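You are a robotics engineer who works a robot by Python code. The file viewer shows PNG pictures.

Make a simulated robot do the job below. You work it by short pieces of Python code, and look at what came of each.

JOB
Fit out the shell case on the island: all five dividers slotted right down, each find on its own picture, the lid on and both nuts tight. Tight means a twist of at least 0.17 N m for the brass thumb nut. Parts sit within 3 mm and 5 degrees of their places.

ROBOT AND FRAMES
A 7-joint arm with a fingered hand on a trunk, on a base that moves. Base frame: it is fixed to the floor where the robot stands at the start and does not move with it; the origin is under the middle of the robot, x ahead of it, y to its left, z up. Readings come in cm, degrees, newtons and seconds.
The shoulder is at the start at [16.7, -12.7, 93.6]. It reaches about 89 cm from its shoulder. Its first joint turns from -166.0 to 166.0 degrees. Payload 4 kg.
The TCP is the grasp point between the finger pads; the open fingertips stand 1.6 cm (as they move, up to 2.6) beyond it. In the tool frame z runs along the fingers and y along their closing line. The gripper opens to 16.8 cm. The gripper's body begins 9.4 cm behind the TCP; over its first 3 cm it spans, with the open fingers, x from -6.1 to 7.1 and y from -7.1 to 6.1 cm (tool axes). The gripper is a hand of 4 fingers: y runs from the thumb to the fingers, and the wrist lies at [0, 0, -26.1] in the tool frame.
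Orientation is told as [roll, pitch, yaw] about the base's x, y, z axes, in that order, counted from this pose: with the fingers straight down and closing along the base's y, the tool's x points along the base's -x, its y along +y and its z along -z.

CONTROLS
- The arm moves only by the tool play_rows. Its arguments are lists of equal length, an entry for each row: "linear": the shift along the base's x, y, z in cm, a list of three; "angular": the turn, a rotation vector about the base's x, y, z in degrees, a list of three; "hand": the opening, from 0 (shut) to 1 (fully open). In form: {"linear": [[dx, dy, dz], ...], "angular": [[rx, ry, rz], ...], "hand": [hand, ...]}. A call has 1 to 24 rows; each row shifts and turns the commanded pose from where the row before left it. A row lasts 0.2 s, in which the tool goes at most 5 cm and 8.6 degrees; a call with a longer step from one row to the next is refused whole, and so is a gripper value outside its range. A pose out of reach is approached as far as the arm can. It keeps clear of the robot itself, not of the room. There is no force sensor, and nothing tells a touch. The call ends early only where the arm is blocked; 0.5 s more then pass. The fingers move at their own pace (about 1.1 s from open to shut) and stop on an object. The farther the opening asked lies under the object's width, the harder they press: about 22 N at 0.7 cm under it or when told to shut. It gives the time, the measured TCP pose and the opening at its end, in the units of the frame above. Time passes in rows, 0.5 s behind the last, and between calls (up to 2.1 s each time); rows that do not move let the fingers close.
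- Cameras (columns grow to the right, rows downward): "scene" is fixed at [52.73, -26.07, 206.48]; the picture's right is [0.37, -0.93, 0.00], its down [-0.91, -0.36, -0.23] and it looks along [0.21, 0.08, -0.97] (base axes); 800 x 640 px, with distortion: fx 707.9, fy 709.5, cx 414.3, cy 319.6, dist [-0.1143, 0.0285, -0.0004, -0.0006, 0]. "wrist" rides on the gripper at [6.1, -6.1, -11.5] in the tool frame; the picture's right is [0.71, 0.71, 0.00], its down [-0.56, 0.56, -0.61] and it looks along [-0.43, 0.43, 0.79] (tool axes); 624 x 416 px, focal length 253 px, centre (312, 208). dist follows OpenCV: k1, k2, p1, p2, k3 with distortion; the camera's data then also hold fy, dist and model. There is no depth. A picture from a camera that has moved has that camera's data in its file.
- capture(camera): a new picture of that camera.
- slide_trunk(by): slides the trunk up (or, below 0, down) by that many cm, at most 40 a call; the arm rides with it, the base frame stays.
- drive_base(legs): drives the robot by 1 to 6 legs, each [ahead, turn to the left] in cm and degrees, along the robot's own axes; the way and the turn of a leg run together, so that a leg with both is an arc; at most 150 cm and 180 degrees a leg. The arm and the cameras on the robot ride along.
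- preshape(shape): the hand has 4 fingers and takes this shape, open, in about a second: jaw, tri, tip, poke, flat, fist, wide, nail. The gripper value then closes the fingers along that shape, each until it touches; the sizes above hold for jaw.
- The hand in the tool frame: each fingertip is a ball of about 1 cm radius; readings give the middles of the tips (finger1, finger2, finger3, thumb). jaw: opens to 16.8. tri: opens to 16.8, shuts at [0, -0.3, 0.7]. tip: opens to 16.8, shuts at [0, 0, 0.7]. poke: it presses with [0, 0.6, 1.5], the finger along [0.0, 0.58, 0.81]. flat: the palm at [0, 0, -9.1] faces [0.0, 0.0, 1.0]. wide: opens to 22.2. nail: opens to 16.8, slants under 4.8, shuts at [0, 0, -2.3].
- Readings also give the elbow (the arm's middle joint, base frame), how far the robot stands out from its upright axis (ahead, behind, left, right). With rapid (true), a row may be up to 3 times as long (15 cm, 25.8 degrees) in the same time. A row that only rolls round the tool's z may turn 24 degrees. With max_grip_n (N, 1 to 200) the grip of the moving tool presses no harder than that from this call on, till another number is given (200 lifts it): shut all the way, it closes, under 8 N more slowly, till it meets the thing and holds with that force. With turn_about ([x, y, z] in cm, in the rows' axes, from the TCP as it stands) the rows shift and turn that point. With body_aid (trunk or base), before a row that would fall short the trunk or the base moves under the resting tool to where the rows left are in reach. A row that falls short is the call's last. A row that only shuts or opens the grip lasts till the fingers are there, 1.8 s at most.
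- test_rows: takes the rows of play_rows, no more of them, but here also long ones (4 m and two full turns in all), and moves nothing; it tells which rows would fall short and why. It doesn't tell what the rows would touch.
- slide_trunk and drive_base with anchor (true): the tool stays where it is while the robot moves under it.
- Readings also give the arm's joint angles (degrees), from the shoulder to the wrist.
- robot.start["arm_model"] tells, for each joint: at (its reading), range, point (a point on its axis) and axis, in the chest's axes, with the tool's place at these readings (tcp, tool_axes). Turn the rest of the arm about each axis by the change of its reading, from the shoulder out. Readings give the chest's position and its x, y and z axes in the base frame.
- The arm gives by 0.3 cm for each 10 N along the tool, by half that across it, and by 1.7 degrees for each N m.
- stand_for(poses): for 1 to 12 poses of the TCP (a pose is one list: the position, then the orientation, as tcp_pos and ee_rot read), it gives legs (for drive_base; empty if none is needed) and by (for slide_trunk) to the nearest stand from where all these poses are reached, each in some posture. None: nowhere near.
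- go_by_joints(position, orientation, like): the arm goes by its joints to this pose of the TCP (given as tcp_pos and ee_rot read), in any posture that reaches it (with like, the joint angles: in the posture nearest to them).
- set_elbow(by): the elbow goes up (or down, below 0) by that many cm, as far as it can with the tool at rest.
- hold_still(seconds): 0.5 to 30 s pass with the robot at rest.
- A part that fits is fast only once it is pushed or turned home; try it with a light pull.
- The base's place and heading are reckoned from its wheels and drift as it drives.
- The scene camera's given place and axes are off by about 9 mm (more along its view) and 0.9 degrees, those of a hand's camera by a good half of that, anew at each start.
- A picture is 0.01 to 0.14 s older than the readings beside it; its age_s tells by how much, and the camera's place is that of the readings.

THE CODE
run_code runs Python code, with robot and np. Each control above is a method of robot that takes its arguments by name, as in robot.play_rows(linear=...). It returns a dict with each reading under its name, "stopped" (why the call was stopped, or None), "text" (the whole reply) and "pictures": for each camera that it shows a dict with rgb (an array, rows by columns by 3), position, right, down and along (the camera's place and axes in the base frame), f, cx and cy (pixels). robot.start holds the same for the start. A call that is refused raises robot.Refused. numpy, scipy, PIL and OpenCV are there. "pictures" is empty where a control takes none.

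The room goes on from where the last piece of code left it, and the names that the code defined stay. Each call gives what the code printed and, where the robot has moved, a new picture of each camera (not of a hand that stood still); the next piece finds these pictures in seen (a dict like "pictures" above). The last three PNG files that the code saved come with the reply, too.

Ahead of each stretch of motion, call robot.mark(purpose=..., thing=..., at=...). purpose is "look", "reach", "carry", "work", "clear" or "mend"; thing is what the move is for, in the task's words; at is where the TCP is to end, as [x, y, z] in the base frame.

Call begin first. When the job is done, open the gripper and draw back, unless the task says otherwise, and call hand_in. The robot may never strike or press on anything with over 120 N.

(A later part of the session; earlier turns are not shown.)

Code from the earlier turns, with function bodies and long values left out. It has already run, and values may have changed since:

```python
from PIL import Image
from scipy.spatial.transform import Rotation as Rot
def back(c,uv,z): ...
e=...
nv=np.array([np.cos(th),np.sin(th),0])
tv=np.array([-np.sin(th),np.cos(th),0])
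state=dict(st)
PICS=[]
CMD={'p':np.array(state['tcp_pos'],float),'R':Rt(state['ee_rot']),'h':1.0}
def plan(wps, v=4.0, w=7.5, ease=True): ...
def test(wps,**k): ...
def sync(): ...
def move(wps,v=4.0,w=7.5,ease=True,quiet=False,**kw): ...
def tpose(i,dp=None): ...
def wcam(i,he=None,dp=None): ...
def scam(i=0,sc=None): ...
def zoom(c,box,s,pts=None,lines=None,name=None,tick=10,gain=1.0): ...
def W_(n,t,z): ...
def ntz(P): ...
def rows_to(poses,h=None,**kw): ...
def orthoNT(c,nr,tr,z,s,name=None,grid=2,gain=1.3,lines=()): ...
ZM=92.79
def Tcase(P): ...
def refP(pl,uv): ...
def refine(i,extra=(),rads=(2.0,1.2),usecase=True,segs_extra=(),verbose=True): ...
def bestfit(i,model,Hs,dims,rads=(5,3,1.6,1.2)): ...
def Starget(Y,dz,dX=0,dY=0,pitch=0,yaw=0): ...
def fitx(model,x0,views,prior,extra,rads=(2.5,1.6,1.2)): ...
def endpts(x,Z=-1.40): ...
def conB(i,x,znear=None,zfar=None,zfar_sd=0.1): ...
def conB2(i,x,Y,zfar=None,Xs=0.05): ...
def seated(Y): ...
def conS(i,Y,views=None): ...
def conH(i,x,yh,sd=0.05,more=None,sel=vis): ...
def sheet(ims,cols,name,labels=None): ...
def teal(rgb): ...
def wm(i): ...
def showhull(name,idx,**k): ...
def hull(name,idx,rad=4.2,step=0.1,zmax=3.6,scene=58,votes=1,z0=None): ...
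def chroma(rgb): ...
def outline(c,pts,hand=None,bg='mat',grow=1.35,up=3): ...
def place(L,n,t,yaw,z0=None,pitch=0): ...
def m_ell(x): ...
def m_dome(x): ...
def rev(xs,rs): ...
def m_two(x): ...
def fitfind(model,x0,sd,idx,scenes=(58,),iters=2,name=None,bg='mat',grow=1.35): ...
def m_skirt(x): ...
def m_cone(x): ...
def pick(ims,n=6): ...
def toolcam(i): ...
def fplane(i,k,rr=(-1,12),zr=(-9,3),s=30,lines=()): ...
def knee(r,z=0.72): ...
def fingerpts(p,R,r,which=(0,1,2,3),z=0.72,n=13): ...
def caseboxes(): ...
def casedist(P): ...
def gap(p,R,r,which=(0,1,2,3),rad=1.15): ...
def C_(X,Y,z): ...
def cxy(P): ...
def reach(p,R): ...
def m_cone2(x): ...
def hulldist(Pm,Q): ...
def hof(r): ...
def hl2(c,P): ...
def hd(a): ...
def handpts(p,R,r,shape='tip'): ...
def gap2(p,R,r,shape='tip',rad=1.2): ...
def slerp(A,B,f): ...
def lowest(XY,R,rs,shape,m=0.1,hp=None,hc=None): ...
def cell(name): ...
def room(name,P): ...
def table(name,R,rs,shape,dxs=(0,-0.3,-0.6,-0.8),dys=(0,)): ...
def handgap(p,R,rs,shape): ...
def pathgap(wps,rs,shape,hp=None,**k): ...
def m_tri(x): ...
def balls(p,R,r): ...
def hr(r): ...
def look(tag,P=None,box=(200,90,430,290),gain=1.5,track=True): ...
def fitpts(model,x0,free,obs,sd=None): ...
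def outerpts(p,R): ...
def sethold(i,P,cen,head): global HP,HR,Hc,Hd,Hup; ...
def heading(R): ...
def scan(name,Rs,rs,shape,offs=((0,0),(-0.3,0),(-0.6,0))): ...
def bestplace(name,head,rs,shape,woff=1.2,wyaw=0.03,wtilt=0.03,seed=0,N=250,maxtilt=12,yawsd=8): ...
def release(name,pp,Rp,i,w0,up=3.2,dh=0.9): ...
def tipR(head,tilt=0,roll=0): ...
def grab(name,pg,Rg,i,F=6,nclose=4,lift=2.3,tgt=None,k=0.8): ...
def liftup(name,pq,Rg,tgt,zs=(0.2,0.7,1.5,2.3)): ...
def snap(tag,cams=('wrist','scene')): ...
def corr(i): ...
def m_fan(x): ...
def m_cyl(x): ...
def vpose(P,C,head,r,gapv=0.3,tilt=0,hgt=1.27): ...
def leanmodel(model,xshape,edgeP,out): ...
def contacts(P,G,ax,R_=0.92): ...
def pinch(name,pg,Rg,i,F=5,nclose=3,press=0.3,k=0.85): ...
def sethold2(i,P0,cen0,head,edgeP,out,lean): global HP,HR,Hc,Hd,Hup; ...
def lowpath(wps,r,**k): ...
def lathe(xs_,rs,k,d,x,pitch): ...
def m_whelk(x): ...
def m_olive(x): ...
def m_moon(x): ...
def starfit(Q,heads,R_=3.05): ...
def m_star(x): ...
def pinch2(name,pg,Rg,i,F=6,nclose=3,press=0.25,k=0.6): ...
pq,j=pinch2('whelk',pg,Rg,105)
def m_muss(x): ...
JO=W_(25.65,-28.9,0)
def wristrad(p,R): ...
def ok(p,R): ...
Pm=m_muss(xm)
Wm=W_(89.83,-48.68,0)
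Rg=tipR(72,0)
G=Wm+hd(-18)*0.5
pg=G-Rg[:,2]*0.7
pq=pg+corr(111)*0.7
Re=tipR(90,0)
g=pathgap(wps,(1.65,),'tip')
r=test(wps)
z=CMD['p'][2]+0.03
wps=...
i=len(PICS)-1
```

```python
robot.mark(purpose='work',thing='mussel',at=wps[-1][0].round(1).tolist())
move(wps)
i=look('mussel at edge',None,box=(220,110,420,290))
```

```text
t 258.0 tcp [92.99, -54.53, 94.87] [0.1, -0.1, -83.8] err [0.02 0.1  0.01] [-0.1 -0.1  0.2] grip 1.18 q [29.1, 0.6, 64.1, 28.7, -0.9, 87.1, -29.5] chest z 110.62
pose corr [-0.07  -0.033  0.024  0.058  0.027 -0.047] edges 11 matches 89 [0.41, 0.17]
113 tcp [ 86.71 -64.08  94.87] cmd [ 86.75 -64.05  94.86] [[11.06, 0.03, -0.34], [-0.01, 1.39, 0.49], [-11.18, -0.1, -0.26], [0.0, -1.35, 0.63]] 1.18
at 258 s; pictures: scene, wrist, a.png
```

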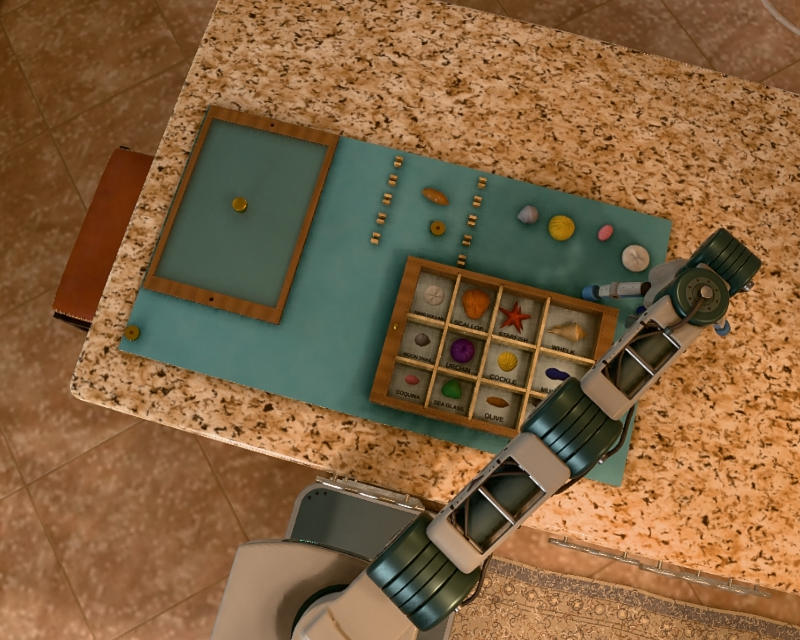

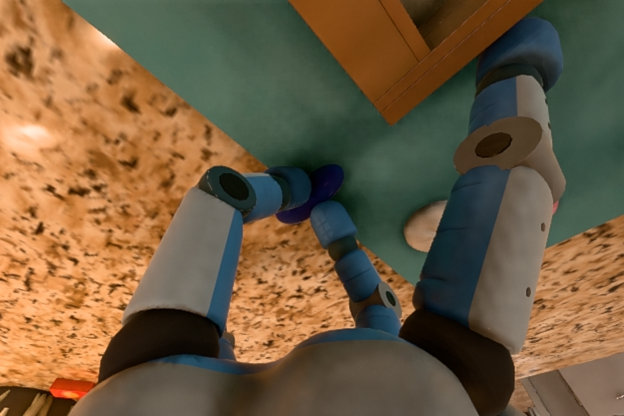

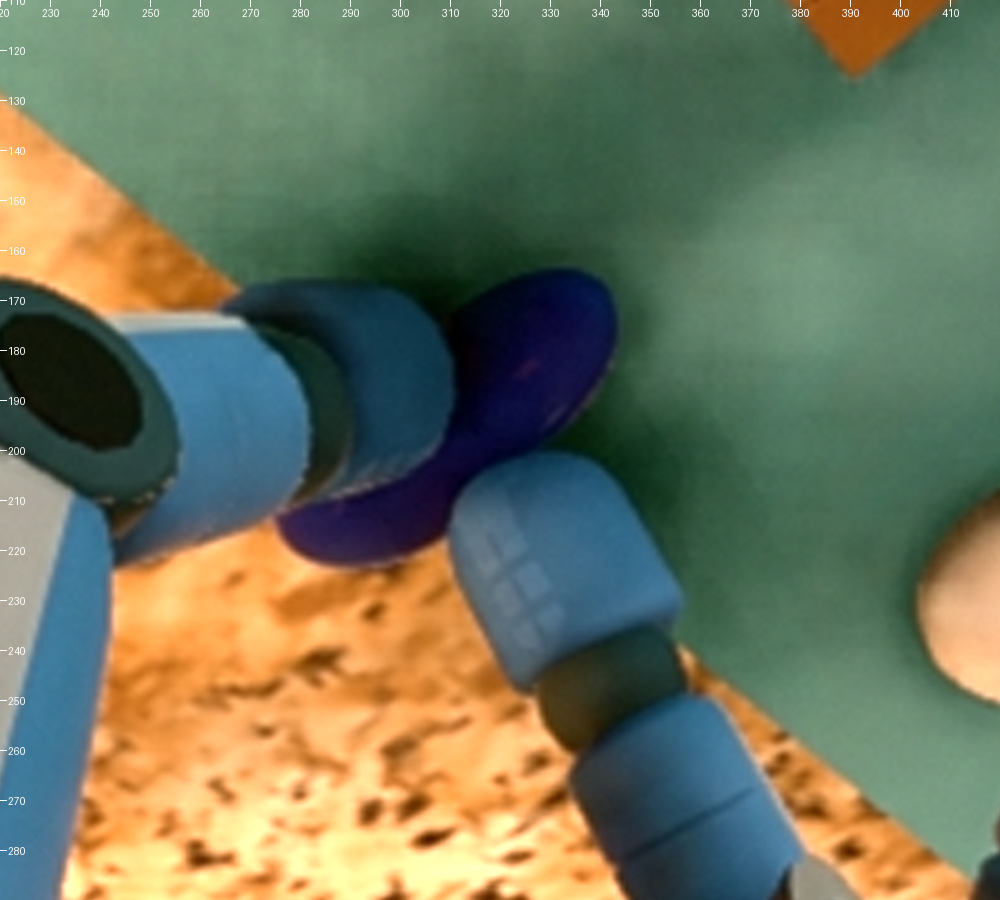

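```python
c=wcam(113)
pts=[(312,172),(322,165.5),(333,163.3),(341,167.5),(343.5,176),(340,186),(333,193.5),(276,214),(281,220.5),(292,223.3),(303,221)]
x=fitpts(m_muss,np.array([86.7,-64.1,90,1.0,1.8,1.02,1.0,1.85,1.3,1.1]),[0,1,2],[(c,pts)])
xm2=x
for uv in [(225,133),(262,163),(360,242),(410,281),(100,30)]: print(ntz(back(c,uv,ZM)))
P=m_muss(x)
zoom(c,(220,110,420,290),5,lines=[(hl2(c,P),'yellow'),([W_(80,-64.6,ZM),W_(95,-64.6,ZM)],'cyan')],name='a.png',gain=2)
for tt in (-65.3,-65.5,-65.7):
  for zz in (93.0,93.3):
    print(tt,zz,contacts(P,W_(86.7,tt,zz),nv))
print([ (tt,handgap(W_(86.7,tt,93.75),tipR(90),[2.8,2.0],'tip')) for tt in (-65.5,-65.7)])
```

```text
[ 86.89 -64.25  90.83] [-0.1  0.9  0.9  0.   0.6  0.8  0.   1.   0.9  0.4  0.4  0.  -0.   0. ]
[ 80.64 -64.67  92.79]
[ 83.28 -64.67  92.79]
[ 92.92 -64.67  92.79]
[100.04 -64.56  92.79]
[ 74.05 -64.59  92.79]
-65.3 93.0 ([2.41, 2.0], [6.6, 6.0])
-65.3 93.3 ([2.35, 1.94], [17.8, 17.6])
-65.5 93.0 ([2.4, 1.98], [6.2, 7.7])
-65.5 93.3 ([2.34, 1.92], [17.7, 18.2])
-65.7 93.0 ([2.38, 1.97], [11.6, 8.4])
-65.7 93.3 ([2.32, 1.91], [20.7, 18.8])
[(-65.5, np.float64(0.46231519423963086)), (-65.7, np.float64(0.4613953458554665))]
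at 258 s; pictures: a.png
```

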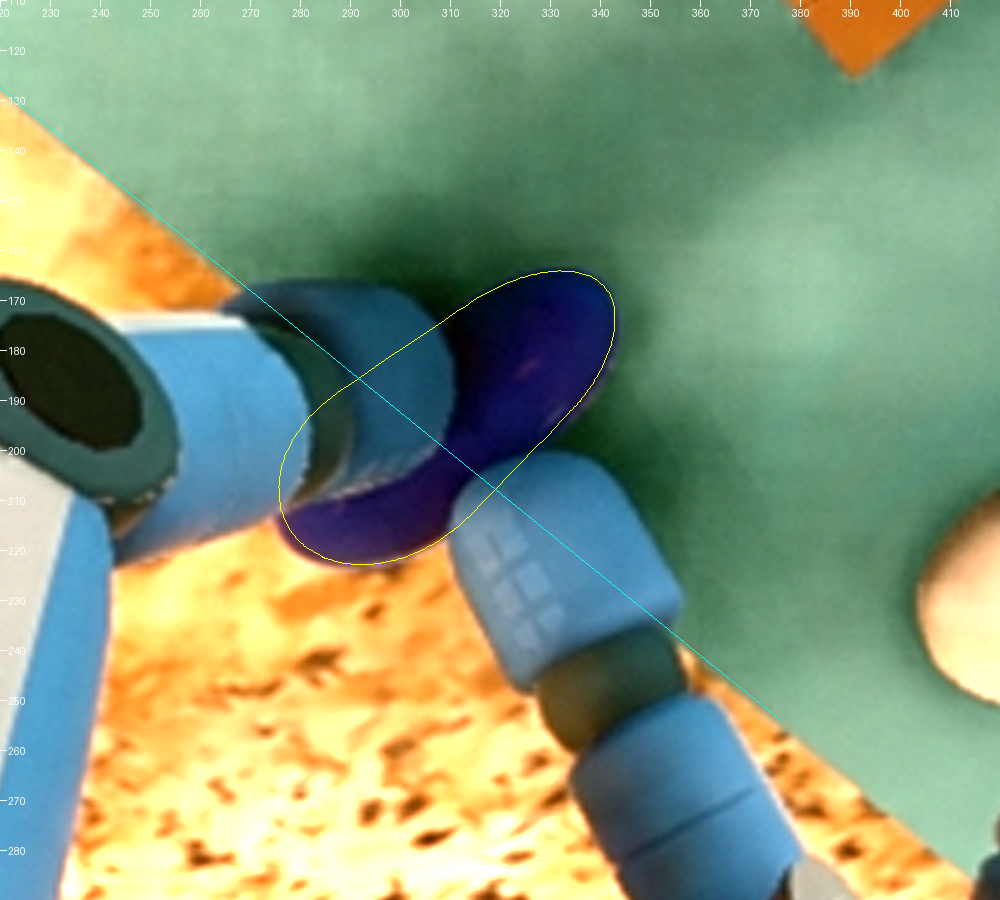

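```python
R=tipR(90); pg=W_(86.88,-65.65,93.92)
robot.mark(purpose='reach',thing='mussel',at=pg.round(1).tolist())
h=hr(2.85); p0=CMD['p'].copy()
rows_to([(p0+nv*0.08+[0,0,0.05],R,h),(p0+nv*0.15+[0,0,0.1],R,h),(W_(86.9,-64.6,94.95),R,h),(W_(86.9,-65.4,94.7),R,h),(W_(86.9,-65.65,94.25),R,h)])
i=look('mussel pre',P,box=(220,110,420,290),gain=2)
```

```text
t 259.8 tcp [93.14, -55.43, 94.71] [0.0, -0.1, -83.9] err [-0.15  0.78  0.46] [-0.1 -0.   0.1] grip 3.89 q [29.7, 0.4, 70.9, 16.7, -0.9, 92.4, -29.9] chest z 110.81
pose corr [-0.029 -0.025 -0.011 -0.003  0.07  -0.043] edges 10 matches 91 [0.39, 0.18]
114 tcp [ 86.82 -64.85  94.65] cmd [ 86.9  -65.65  94.25] [[12.4, 0.02, -1.24], [0.03, 2.88, 0.68], [-12.36, 0.07, -1.17], [0.0, -2.85, 0.57]] 3.89
at 260 s; pictures: scene, wrist, a.png
```

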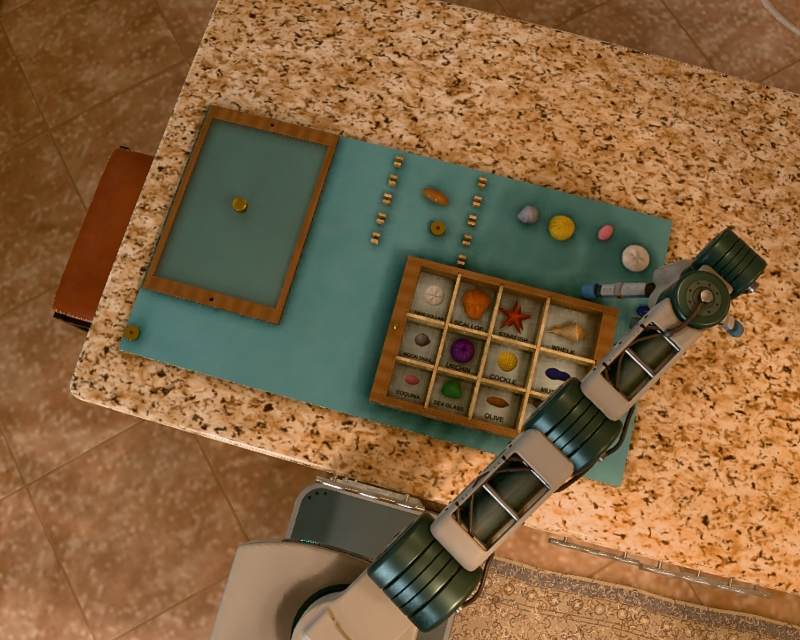

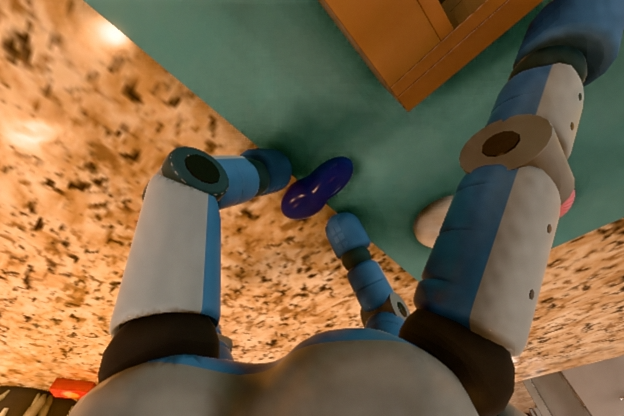

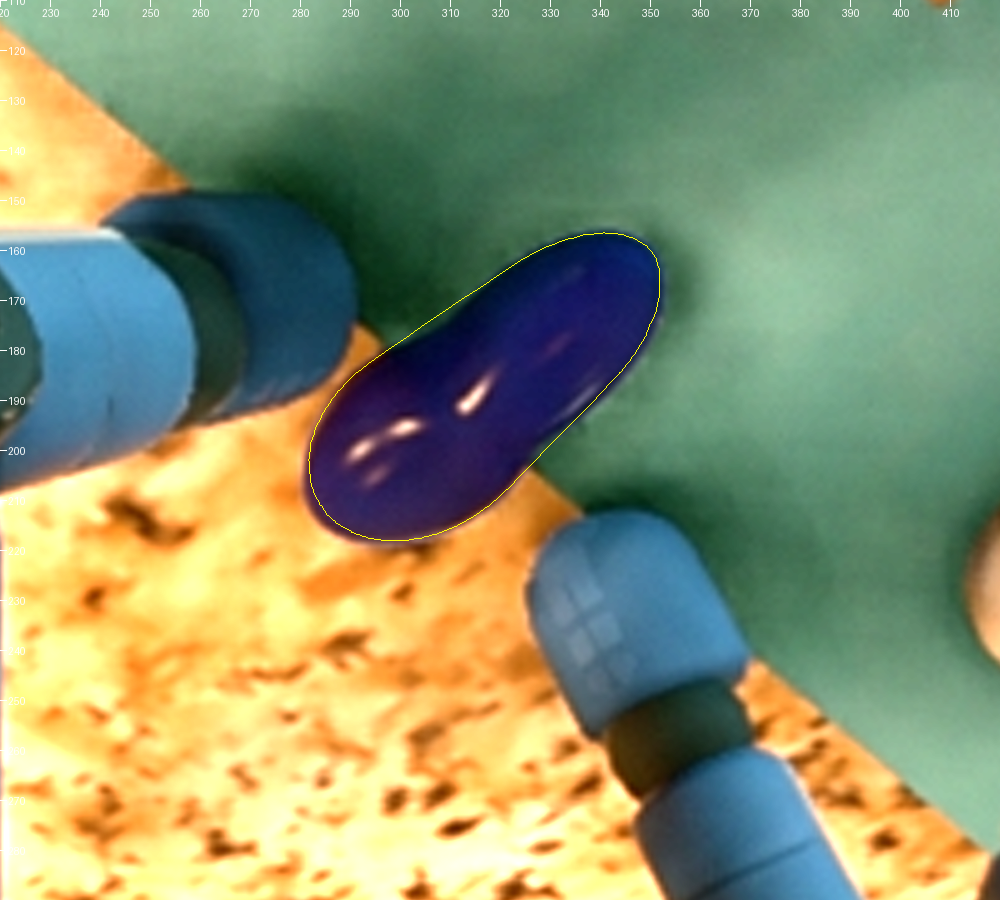

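```python
print(state['text'])
print(wristrad(CMD['p'],CMD['R']), wristrad(*tpose(114)))
r=robot.test_rows(linear=[[0,0,0]],angular=[[0,0,0]],hand=[CMD['h']]); print(r['text'])
r=robot.test_rows(linear=[(W_(86.88,-65.65,93.92)-tpose(114)[0]).tolist()],angular=[[0,0,0]],hand=[CMD['h']]); print(r['text'])
```

```text
time_s: 259.8
tcp_pos: [93.14, -55.43, 94.71]
ee_rot: [0.0, -0.1, -83.9]
grip_width: 3.89
shape: tip
fingertips: [[12.4, 0.02, -1.24], [0.03, 2.88, 0.68], [-12.36, 0.07, -1.17], [0.0, -2.85, 0.57]]
joint angles: [29.7, 0.4, 70.9, 16.7, -0.9, 92.4, -29.9]
elbow: [67.18, -43.44, 115.86]
out of reach, approached as far as the arm can: row 4 (row 4: the arm can't take that pose from this posture; short by 0.5 cm and 0.0 degrees)
joints allow a turn about the tool's z of: [210.0, -140.0]
trunk travel left (down, up): [-58.9, 0.1]
robot x, y, heading: [22.57, -26.68, 5.6]
stands out: [75.2, 26.1, 26.7, 49.2]
chest position: [22.56, -26.43, 110.81]
chest axes: [[0.9956, 0.0936, -0.0001], [-0.0936, 0.9956, 0.0001], [0.0001, -0.0001, 1.0]]
(np.float64(71.42916071185492), np.float64(120.32)) (np.float64(70.95629517741631), np.float64(120.72403657031107))
every row is in reach
fingertips at the last pose, as now bent (base frame): [[91.7, -43.1, 95.9], [95.9, -55.1, 94.0], [94.3, -67.8, 95.9], [90.2, -55.7, 94.1]]
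would fall short: row 1 (row 1: the arm can't take that pose from this posture; short by 0.5 cm and 0.0 degrees; no clear posture reaches the last pose from here; it does with the base 10.0 cm ahead and 0.0 to the left; it does with the tool turned by [2.0, -15.0, 0.0] degrees about the base axes; with body_aid the robot looks for a place from which the rows are in reach)
fingertips at the last pose, as now bent (base frame): [[91.8, -43.9, 95.2], [96.1, -55.9, 93.3], [94.5, -68.5, 95.2], [90.4, -56.5, 93.4]]
at 260 s; pictures: scene, wrist
```

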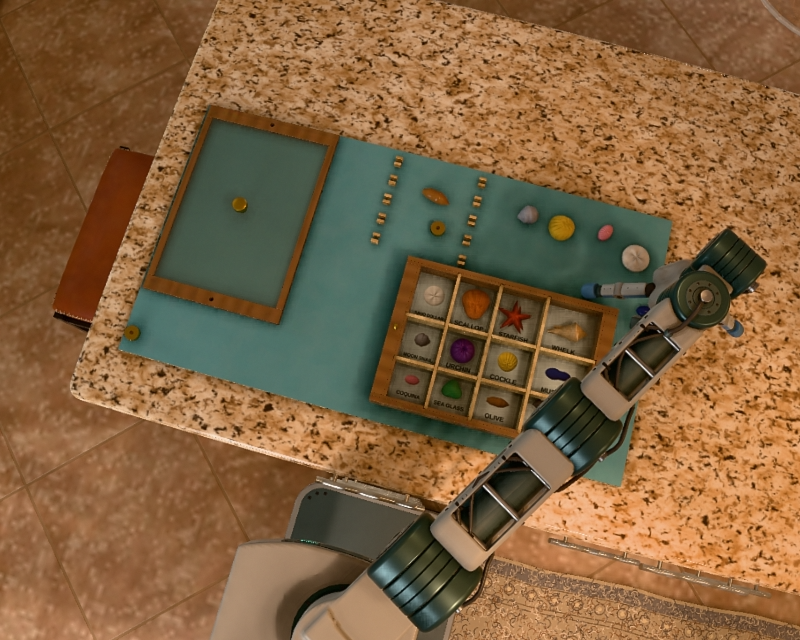

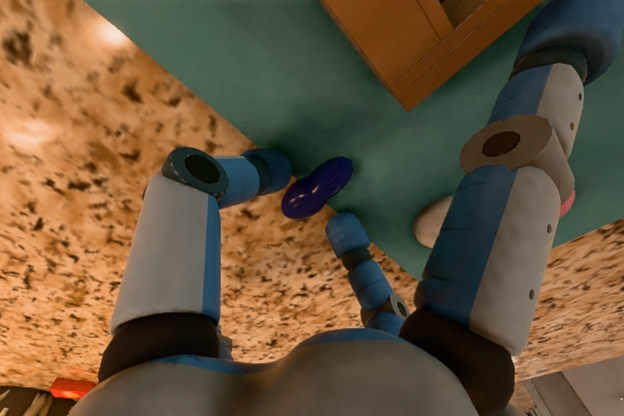

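```python
sync()
_rows_to=rows_to; _move=move
def short(r): return any('out of reach' in k for k in r.keys()) or 'out of reach' in r['text']
def rows_to(poses,h=None,**kw):
    lin=[];ang=[];hand=[];pp,RR=CMD['p'],CMD['R']
    for ps in poses:
        p,R=ps[0],ps[1]; lin.append((np.array(p)-pp).round(4).tolist()); ang.append(np.degrees(Rot.from_matrix(R@RR.T).as_rotvec()).round(4).tolist()); hand.append(CMD['h']); pp,RR=np.array(p),R
    t=robot.test_rows(linear=lin,angular=ang,hand=hand)['text']
    assert t.startswith('every row'),t
    r=_rows_to(poses,h,**kw)
    if short(r): sync(); raise RuntimeError('fell short '+r['text'])
    return r
def move(wps,v=4.0,w=7.5,ease=True,quiet=False,**kw):
    lin,ang,hand,*_=plan(wps,v,w,ease)
    t=robot.test_rows(linear=lin[:24],angular=ang[:24],hand=hand[:24])['text']
    assert t.startswith('every row'),t
    r=_move(wps,v,w,ease,quiet,**kw)
    if short(r): sync(); raise RuntimeError('fell short '+r['text'])
    return r
for head,tilt,roll in [(90,3,-4),(90,3,4),(88,3,-4),(88,3,-5)]:
    R=tipR(head,tilt,roll); G=W_(86.88,-65.65,93.2); pg=G-R[:,2]*0.7
    O=outerpts(pg,R)
    print(head,tilt,roll,ntz(pg),np.round(wristrad(pg,R),2),round(handgap(pg,R,[2.85,2.0],'tip'),2),[ntz(o) for o in (pg+R@np.array([10.4,0,0.3]),pg+R@np.array([-10.4,0,0.3]))],contacts(P,G,R[:,1]))
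```

```text
90 3 -4 [ 86.83 -65.69  93.9 ] [ 70.57 119.87] 0.4 [array([ 86.81, -55.29,  94.14]), array([ 86.89, -76.06,  93.06])] ([2.14, 2.15], [16.8, 9.2])
90 3 4 [ 86.93 -65.69  93.9 ] [ 73.73 119.87] 0.69 [array([ 86.95, -55.29,  94.14]), array([ 86.87, -76.06,  93.06])] ([2.21, 2.08], [10.9, 15.3])
88 3 -4 [ 86.83 -65.68  93.9 ] [ 70.49 119.87] 0.68 [array([ 87.18, -55.29,  94.14]), array([ 86.53, -76.05,  93.06])] ([2.13, 2.16], [17.2, 10.3])
88 3 -5 [ 86.82 -65.68  93.9 ] [ 70.09 119.83] 0.61 [array([ 87.16, -55.29,  94.14]), array([ 86.53, -76.05,  93.06])] ([2.12, 2.16], [15.7, 11.8])
at 260 s; pictures: none, as the robot has not moved
```

```python
R=tipR(88,2.5,-4); G=W_(86.88,-65.65,93.2); pg=G-R[:,2]*0.7
robot.mark(purpose='reach',thing='mussel',at=pg.round(1).tolist())
R0=CMD['R'].copy(); b=CMD['p']-tpose(114)[0]; print(b)
rows_to([(W_(86.82,-65.2,94.9),slerp(R0,R,0.5)),(W_(86.83,-65.68,94.65),R),(pg+[0,0,0.25]+b*0.5,R),(pg+b*0.5,R)])
snap('at mussel'); j=len(PICS)-1; refine(j,verbose=False); e=pg-tpose(j)[0]; print(j,'off by',ntz(-e),PICS[j]['state']['fingertips'])
c=wcam(j); zoom(c,(220,110,420,290),5,lines=[(hl2(c,P),'yellow')],name='a.png',gain=2)
```

```text
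[ 0.01907518 -0.00827135  0.05595782]
Traceback (most recent call last):
  File "code193", line 4, in <module>
    rows_to([(W_(86.82,-65.2,94.9),slerp(R0,R,0.5)),(W_(86.83,-65.68,94.65),R),(pg+[0,0,0.25]+b*0.5,R),(pg+b*0.5,R)])
    ~~~~~~~^^^^^^^^^^^^^^^^^^^^^^^^^^^^^^^^^^^^^^^^^^^^^^^^^^^^^^^^^^^^^^^^^^^^^^^^^^^^^^^^^^^^^^^^^^^^^^^^^^^^^^^^^^
  File "code192", line 9, in rows_to
    assert t.startswith('every row'),t
           ~~~~~~~~~~~~^^^^^^^^^^^^^
AssertionError: would fall short: row 2 (row 2: the arm can't take that pose from this posture; short by 0.5 cm and 3.0 degrees; no clear posture reaches the last pose from here; it does with the base 10.0 cm ahead and 0.0 to the left; it does with the tool turned by [1.0, -15.0, -1.0] degrees about the base axes; with body_aid the robot looks for a place from which the rows are in reach)
fingertips at the last pose, as now bent (base frame): [[92.1, -44.0, 95.7], [96.0, -56.0, 93.4], [93.9, -68.7, 94.5], [90.4, -56.4, 93.1]]
at 260 s; pictures: scene, wrist
```

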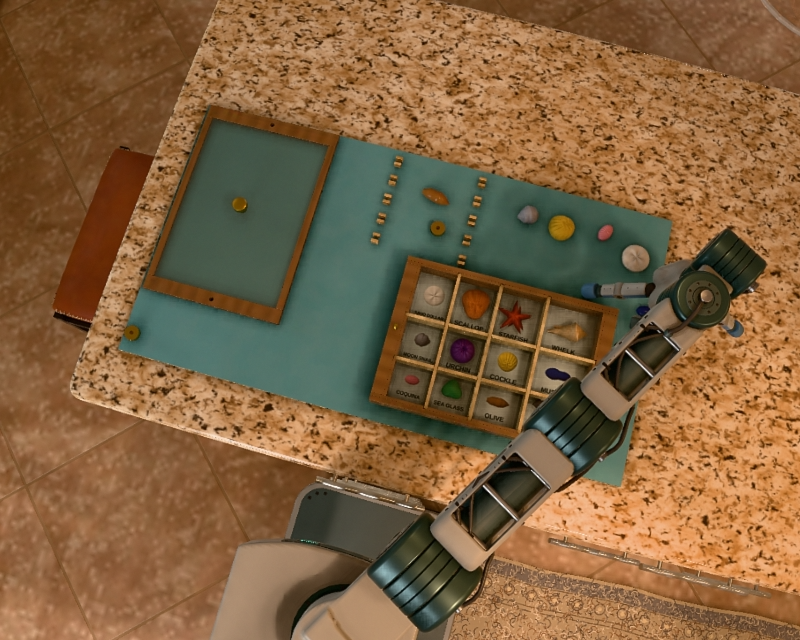

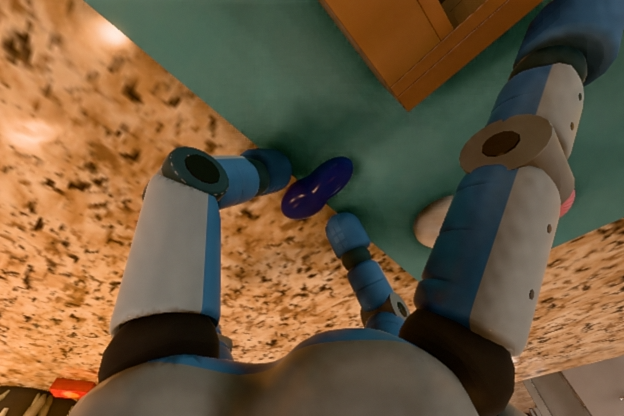

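```python
am=robot.start['arm_model']; print(am)
def tst(poses):
    lin=[];ang=[];hand=[];pp,RR=CMD['p'],CMD['R']
    for ps in poses:
        p,R=ps[0],ps[1]; lin.append((np.array(p)-pp).round(4).tolist()); ang.append(np.degrees(Rot.from_matrix(R@RR.T).as_rotvec()).round(4).tolist()); hand.append(CMD['h']); pp,RR=np.array(p),R
    return robot.test_rows(linear=lin,angular=ang,hand=hand)['text'].split('\n')[0][:130]
for head,tilt,roll in [(88,2.5,-4),(88,2.5,-5),(88,2.5,-6),(88,2.5,-8),(88,0,-4),(88,2.5,-10)]:
    R=tipR(head,tilt,roll); pg=G-R[:,2]*0.7
    print(head,tilt,roll,np.round(wristrad(pg,R),2),tst([(W_(86.82,-65.2,94.9),slerp(R0,R,0.5)),(W_(86.83,-65.68,94.65),R),(pg+[0,0,0.25],R),(pg,R)]))
print(JO,[ (k,PICS[k]['state']['joint angles']) for k in (112,113,114)])
```

```text
{'at': [49.95, -36.35, -8.81, 81.05, -0.02, 107.75, -103.58], 'range': [[-164.0, 164.0], [-135.0, 135.0], [-84.0, 118.0], [2.0, 147.0], [-84.0, 84.0], [-115.0, 115.0], [-172.0, 172.0]], 'point': [[6.0, 0.0, -15.97], [16.68, -12.7, -7.97], [16.68, -12.7, 0.01], [16.23, -12.59, 26.48], [34.74, -17.07, 36.35], [41.68, -18.75, 38.63], [41.68, -18.75, 31.63]], 'axis': [[0.0, 0.0, -1.0], [0.0, 0.0, -1.0], [0.2351, 0.972, 0.0], [0.2351, 0.972, 0.0], [0.2964, -0.0717, -0.9524], [0.2348, 0.972, -0.0001], [0.0001, -0.0002, -1.0]], 'slides': [False, False, False, False, False, False, False], 'tcp': [41.68, -18.75, 12.56], 'tool_axes': [[-1.0, 0.0, -0.0001], [0.0, 1.0, -0.0002], [0.0001, -0.0002, -1.0]]}
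88 2.5 -4 [ 70.41 119.88] would fall short: row 1, 2, 3, 4 (row 1: the arm can't take that pose from this posture; short by 0.3 cm and 21.0 degrees; no clea
88 2.5 -5 [ 70.01 119.85] would fall short: row 1, 2, 3, 4 (row 1: the arm can't take that pose from this posture; short by 0.3 cm and 21.0 degrees; another
88 2.5 -6 [ 69.61 119.8 ] would fall short: row 1, 2, 3, 4 (row 1: the arm can't take that pose from this posture; short by 0.3 cm and 21.0 degrees; another
88 2.5 -8 [ 68.82 119.69] would fall short: row 1, 2, 3, 4 (row 1: the arm can't take that pose from this posture; short by 0.3 cm and 21.0 degrees; another
88 0 -4 [ 69.82 119.91] every row is in reach
88 2.5 -10 [ 68.03 119.55] would fall short: row 1, 2, 3, 4 (row 1: the arm can't take that pose from this posture; short by 0.3 cm and 26.0 degrees; another
[ 28.5303592  -26.06052769   0.        ] [(112, [29.8, -17.4, 52.0, 51.3, 0.1, 76.5, 4.7]), (113, [29.1, 0.6, 64.1, 28.7, -0.9, 87.1, -29.5]), (114, [29.7, 0.4, 70.9, 16.7, -0.9, 92.4, -29.9])]
at 260 s; pictures: scene, wrist
```

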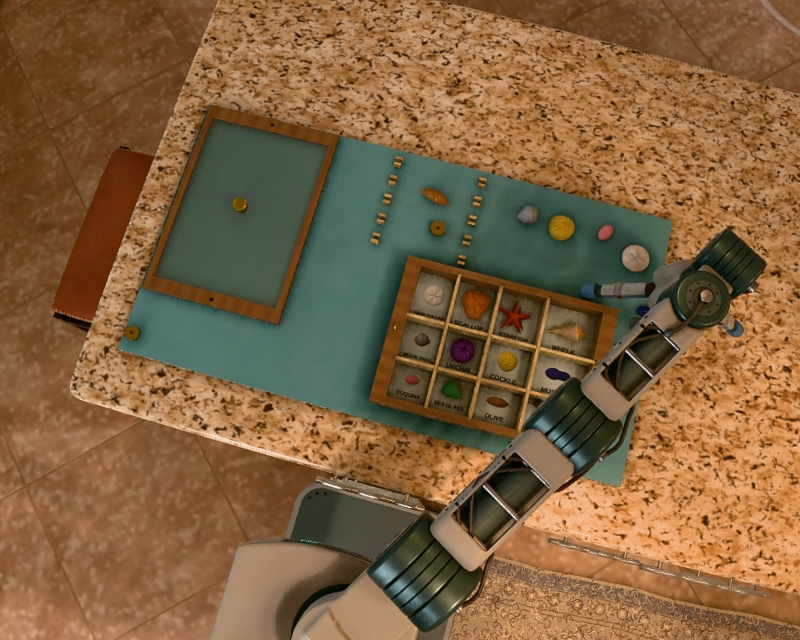

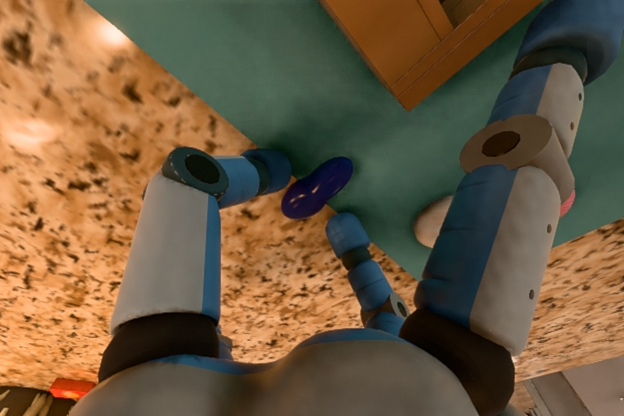

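```python
for head,tilt,roll in [(88,1,-4),(88,1.5,-5),(88,1.5,-6),(88,2,-7),(88,2,-8),(88,2.5,-8),(88,2.5,-10)]:
    R=tipR(head,tilt,roll); pg=G-R[:,2]*0.7
    for R1 in (tipR(89,0,roll*0.6),tipR(89,roll*0.3,roll*0.6)):
        print(head,tilt,roll,np.round(wristrad(pg,R),2),round(handgap(pg,R,[2.85,2.0],'tip'),2),tst([(W_(86.82,-65.1,94.9),R1),(W_(86.83,-65.6,94.75),tipR(head,0,roll)),(pg+[0,0,0.3],R),(pg,R)]))
```

```text
88 1 -4 [ 70.05 119.9 ] 1.75 every row is in reach
88 1 -4 [ 70.05 119.9 ] 1.75 every row is in reach
88 1.5 -5 [ 69.77 119.86] 1.76 every row is in reach
88 1.5 -5 [ 69.77 119.86] 1.76 every row is in reach
88 1.5 -6 [ 69.37 119.82] 1.72 every row is in reach
88 1.5 -6 [ 69.37 119.82] 1.72 would fall short: row 4 (row 4: joint 4 at its end (1 is at the shoulder); short by 0.4 cm and 0.0 degrees; another posture of the
88 2 -7 [ 69.09 119.76] 1.74 would fall short: row 3, 4 (row 3: joint 4 at its end (1 is at the shoulder); short by 0.3 cm and 1.0 degrees; another posture of 
88 2 -7 [ 69.09 119.76] 1.74 would fall short: row 3, 4 (row 3: joint 4 at its end (1 is at the shoulder); short by 0.3 cm and 1.0 degrees; another posture of 
88 2 -8 [ 68.69 119.7 ] 1.7 would fall short: row 3, 4 (row 3: joint 4 at its end (1 is at the shoulder); short by 0.5 cm and 2.0 degrees; another posture of 
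88 2 -8 [ 68.69 119.7 ] 1.7 would fall short: row 3, 4 (row 3: joint 4 at its end (1 is at the shoulder); short by 0.5 cm and 2.0 degrees; another posture of 
88 2.5 -8 [ 68.82 119.69] 1.76 would fall short: row 3, 4 (row 3: joint 4 at its end (1 is at the shoulder); short by 0.6 cm and 3.0 degrees; another posture of 
88 2.5 -8 [ 68.82 119.69] 1.76 would fall short: row 3, 4 (row 3: joint 4 at its end (1 is at the shoulder); short by 0.6 cm and 3.0 degrees; another posture of 
88 2.5 -10 [ 68.03 119.55] 1.69 would fall short: row 3, 4 (row 3: joint 4 at its end (1 is at the shoulder); short by 0.7 cm and 3.0 degrees; another posture of 
88 2.5 -10 [ 68.03 119.55] 1.69 would fall short: row 3, 4 (row 3: joint 4 at its end (1 is at the shoulder); short by 0.7 cm and 4.0 degrees; another posture of
at 260 s; pictures: scene, wrist
```

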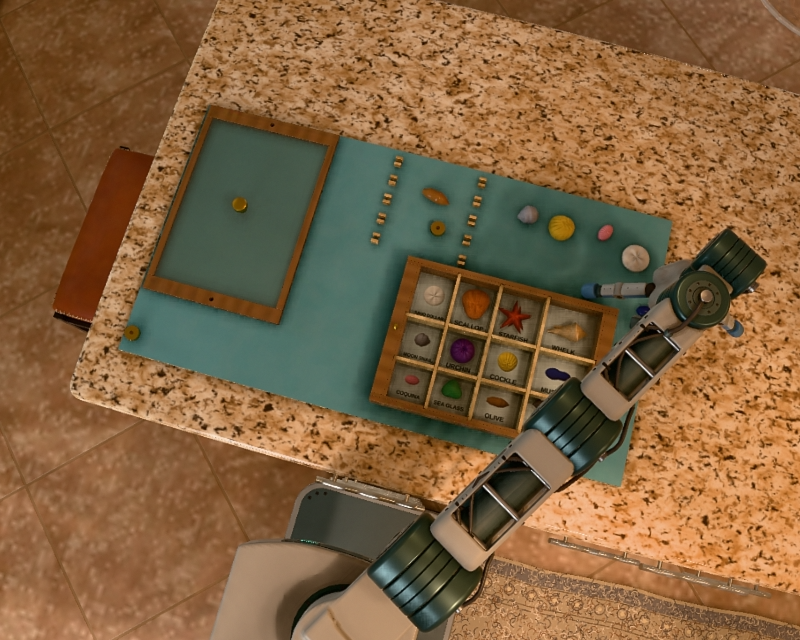

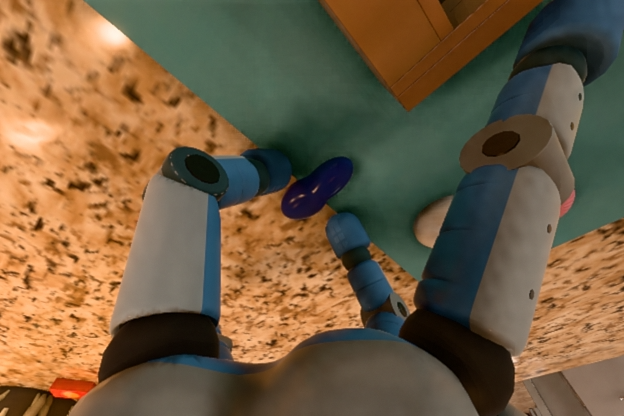

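```python
R0=np.diag([-1.,1,-1]); sync(); Rc_=CMD['R'].copy()
import types
used=set()
def names(co):
    s=set(co.co_names)
    for k in co.co_consts:
        if isinstance(k,types.CodeType): s|=names(k)
    return s
gl=globals()
import dis
def gnames(co):
    s={i.argval for i in dis.get_instructions(co) if i.opname=='LOAD_GLOBAL'}
    for k in co.co_consts:
        if isinstance(k,types.CodeType): s|=gnames(k)
    return s
for k,f in list(gl.items()):
    if isinstance(f,types.FunctionType) and f.__globals__ is gl: used|=gnames(f.__code__)
print(sorted(k for k in used if k in gl and not callable(gl[k]) and not isinstance(gl[k],types.ModuleType)))
print(sorted(k for k in used if k in gl and callable(gl[k])))
for head,tilt,roll in [(88,0,-4),(88,1,-4),(88,1.5,-5),(88,1.5,-6),(88,2,-7),(88,2.5,-6),(88,2.5,-8),(88,2.5,-10)]:
    R=tipR(head,tilt,roll); pg=G-R[:,2]*0.7
    for Ra in (tipR(89,0,roll*0.6),tipR(89,roll*0.3,roll*0.6)):
        print(head,tilt,roll,np.round(wristrad(pg,R),2),round(handgap(pg,R,[2.85,2.0],'tip'),2),tst([(W_(86.82,-65.1,94.9),Ra),(W_(86.83,-65.6,94.75),tipR(head,0,roll)),(pg+[0,0,0.3],R),(pg,R)]))
```

```text
['BODY', 'BODY6', 'BODY7', 'CAL', 'CB', 'CMD', 'DIRS', 'F0', 'FD', 'FIND', 'FREEBASE', 'HE_PRIOR', 'HP', 'HR', 'Hc', 'Hd', 'J1', 'JO', 'L1', 'L2', 'MATCH', 'PC', 'PC0', 'PICS', 'R', 'R0', 'RA', 'RC', 'RC0', 'REF', 'S8', 'SD', 'SG', 'SPH', 'TE', 'TH', 'WM', 'XA', 'XA2', 'XB', 'XC', 'XC0', 'XL1', 'XL2', 'ZM', '_th', 'am', 'ax', 'c', 'ct', 'ex', 'ey', 'ez', 'held', 'nv', 'oC', 'oldS', 'p', 'robot', 'sA', 'sc0', 'state', 'tv', 'w0']
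['C_', 'ConvexHull', 'Rot', 'Rt', 'Rz', 'Starget', 'Tcase', 'W_', '_move', '_rows_to', '_snap', 'armmask', 'back', 'backs', 'balls', 'ballsil', 'bias', 'bluemask', 'camR', 'caseboxes', 'casedist', 'caseframe', 'casemodel', 'cell', 'comp', 'corr', 'cxy', 'divR', 'divsegs', 'edgepts', 'endpts', 'eul', 'fingerpts', 'fit', 'fitx', 'fk', 'fromhand', 'g_', 'gnames', 'handgap', 'handpts', 'hd', 'heading', 'hl2', 'hull', 'inhand', 'knee', 'lathe', 'least_squares', 'longmodel', 'lowest', 'map_coordinates', 'match', 'names', 'ntz', 'ori', 'outerpts', 'outline', 'patch', 'place', 'plan', 'polymask', 'proj', 'ray', 'rays', 'refP', 'refine', 'relcase', 'remap', 'rep', 'rev', 'room', 'rows_to', 'rv', 'scam', 'seated', 'segl', 'short', 'shortmodel', 'slerp', 'snap', 'sync', 'tcp_for', 'tcp_from_far', 'teal', 'tipR', 'tips', 'tool_for', 'toolcam', 'toolpose', 'tpose', 'trackcase', 'tri', 'upd', 'vis', 'wcam', 'wcam_from', 'wm', 'wmask', 'xpose', 'zoom']
88 0 -4 [ 69.78 119.9 ] 0.68 every row is in reach
88 0 -4 [ 69.78 119.9 ] 0.68 every row is in reach
88 1 -4 [ 70.02 119.9 ] 0.68 every row is in reach
88 1 -4 [ 70.02 119.9 ] 0.68 every row is in reach
88 1.5 -5 [ 69.73 119.86] 0.61 every row is in reach
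88 1.5 -5 [ 69.73 119.86] 0.61 every row is in reach
88 1.5 -6 [ 69.33 119.81] 0.55 every row is in reach
88 1.5 -6 [ 69.33 119.81] 0.55 every row is in reach
88 2 -7 [ 69.05 119.75] 0.48 would fall short: row 3 (row 3: joint 4 at its end (1 is at the shoulder); short by 0.5 cm and 2.0 degrees; another posture of the
88 2 -7 [ 69.05 119.75] 0.48 every row is in reach
88 2.5 -6 [ 69.57 119.8 ] 0.55 would fall short: row 3 (row 3: joint 4 at its end (1 is at the shoulder); short by 0.4 cm and 2.0 degrees; another posture of the
88 2.5 -6 [ 69.57 119.8 ] 0.55 every row is in reach
88 2.5 -8 [ 68.78 119.68] 0.42 every row is in reach
88 2.5 -8 [ 68.78 119.68] 0.42 every row is in reach
88 2.5 -10 [ 67.99 119.54] 0.28 every row is in reach
88 2.5 -10 [ 67.99 119.54] 0.28 every row is in reach
at 260 s; pictures: scene, wrist
```

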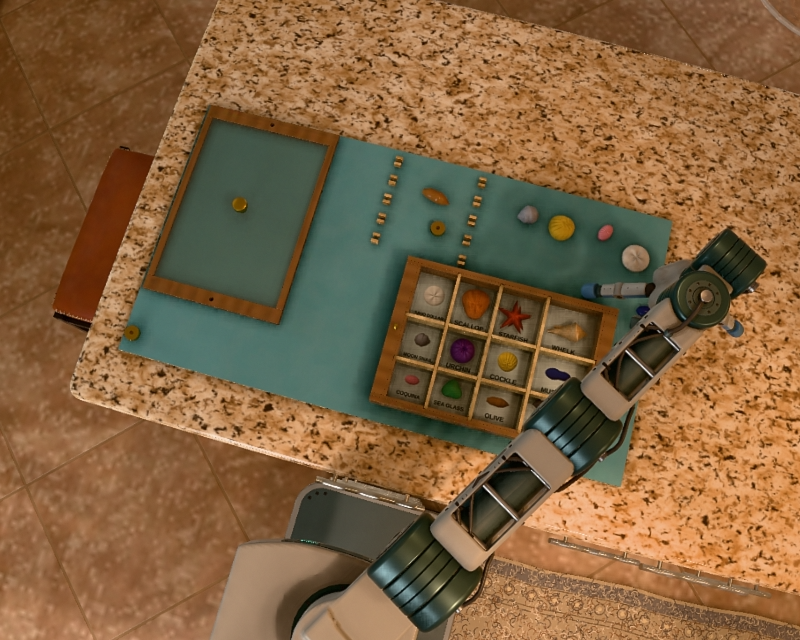

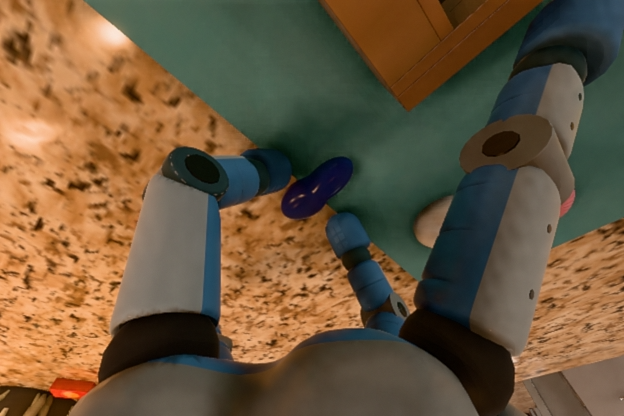

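```python
Rg=tipR(88,1,-4); G=W_(86.88,-65.65,93.25); pg=G-Rg[:,2]*0.7
robot.mark(purpose='reach',thing='mussel',at=pg.round(1).tolist())
bb=np.array([0.02,0,0.03])
rows_to([(W_(86.82,-64.95,94.85),tipR(89.5,-0.6,-1.5)),(W_(86.82,-65.3,94.85),tipR(89,-0.6,-3)),(W_(86.83,-65.65,94.65),tipR(88,0,-4)),(pg+[0,0,0.3]+bb,tipR(88,0.6,-4)),(pg+bb,Rg)])
snap('at mussel'); j=len(PICS)-1; refine(j,verbose=False); e=pg-tpose(j)[0]; print(j,'off by',ntz(-e),PICS[j]['state']['fingertips'])
cc=wcam(j); zoom(cc,(220,110,420,290),5,lines=[(hl2(cc,P),'yellow')],name='a.png',gain=2)
```

```text
t 261.2 tcp [93.2, -56.2, 93.99] [4.0, 1.0, -86.1] err [-0.04  0.02  0.01] [ 0.   0.  -0.2] grip 3.75 q [35.1, -2.0, 62.9, 32.3, -19.3, 81.3, -12.4] chest z 110.21
115 off by [-0.06 -0.03  0.04] [[12.4, 0.02, -1.24], [0.03, 2.88, 0.68], [-12.36, 0.07, -1.17], [-0.02, -2.82, 0.67]]
at 261 s; pictures: scene, wrist, a.png
```

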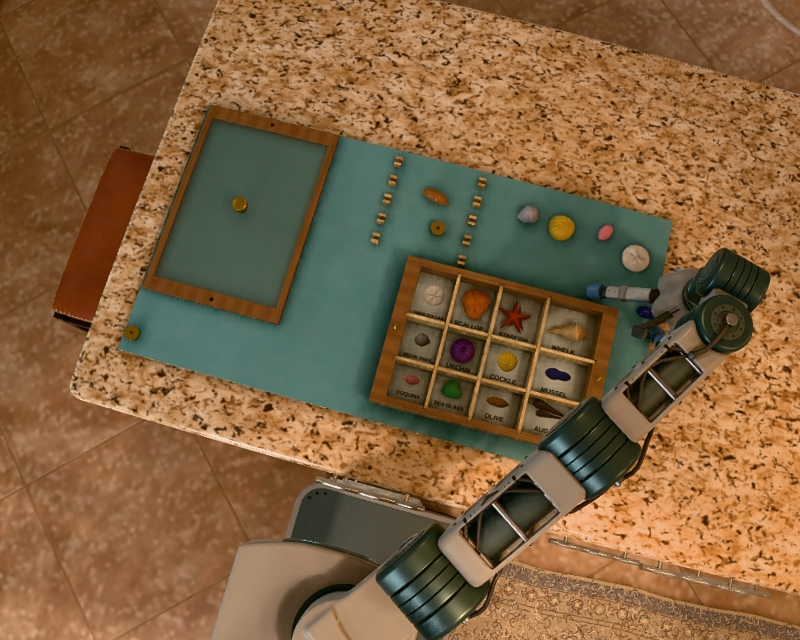

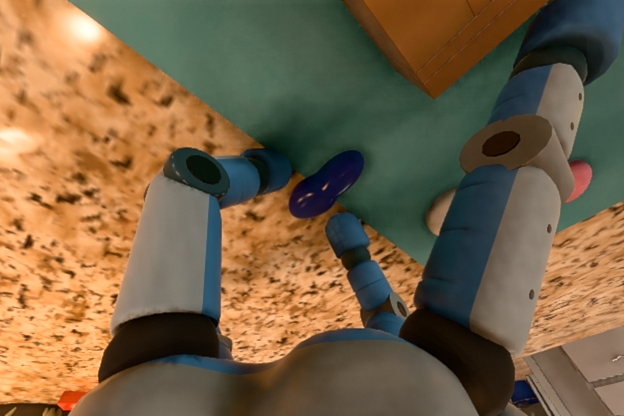

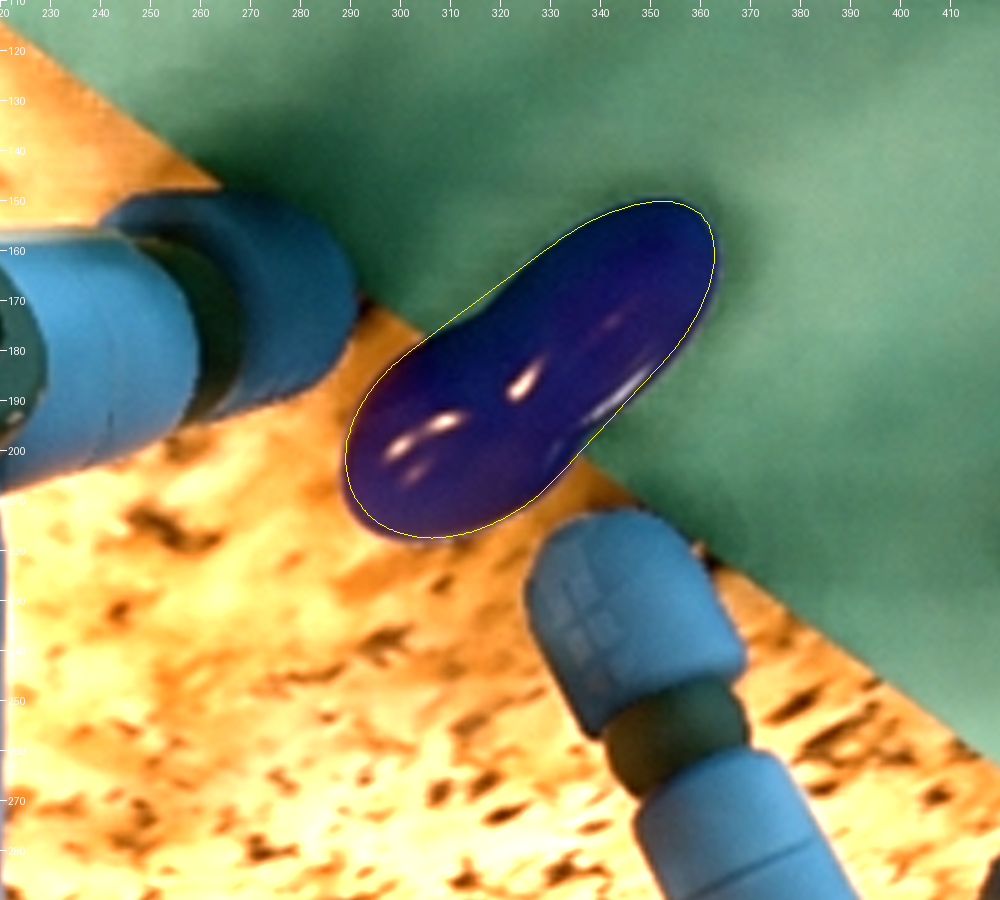

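```python
pq=CMD['p']+nv*0.05+tv*0.04+[0,0,-0.05]
rows_to([(pq,Rg,0.0)]*4,max_grip_n=6)
i=look('mussel grip',P,box=(220,110,420,290),gain=2)
```

```text
t 263.3 tcp [93.14, -56.16, 93.99] [4.0, 1.1, -86.0] err [-0.14  0.02  0.06] [ 0.1  0.  -0.1] grip 1.99 q [35.2, -2.1, 62.9, 32.6, -19.4, 81.1, -12.4] chest z 110.21
pose corr [-0.049 -0.014  0.018 -0.062  0.001 -0.068] edges 4 matches 74 [0.1, 0.15]
116 tcp [ 86.75 -65.62  93.92] cmd [ 86.9  -65.62  93.93] [[10.23, 0.1, 0.34], [0.02, 1.97, 0.72], [-10.3, 0.05, 0.27], [0.01, -1.86, 0.73]] 1.99
at 263 s; pictures: scene, wrist, a.png
```

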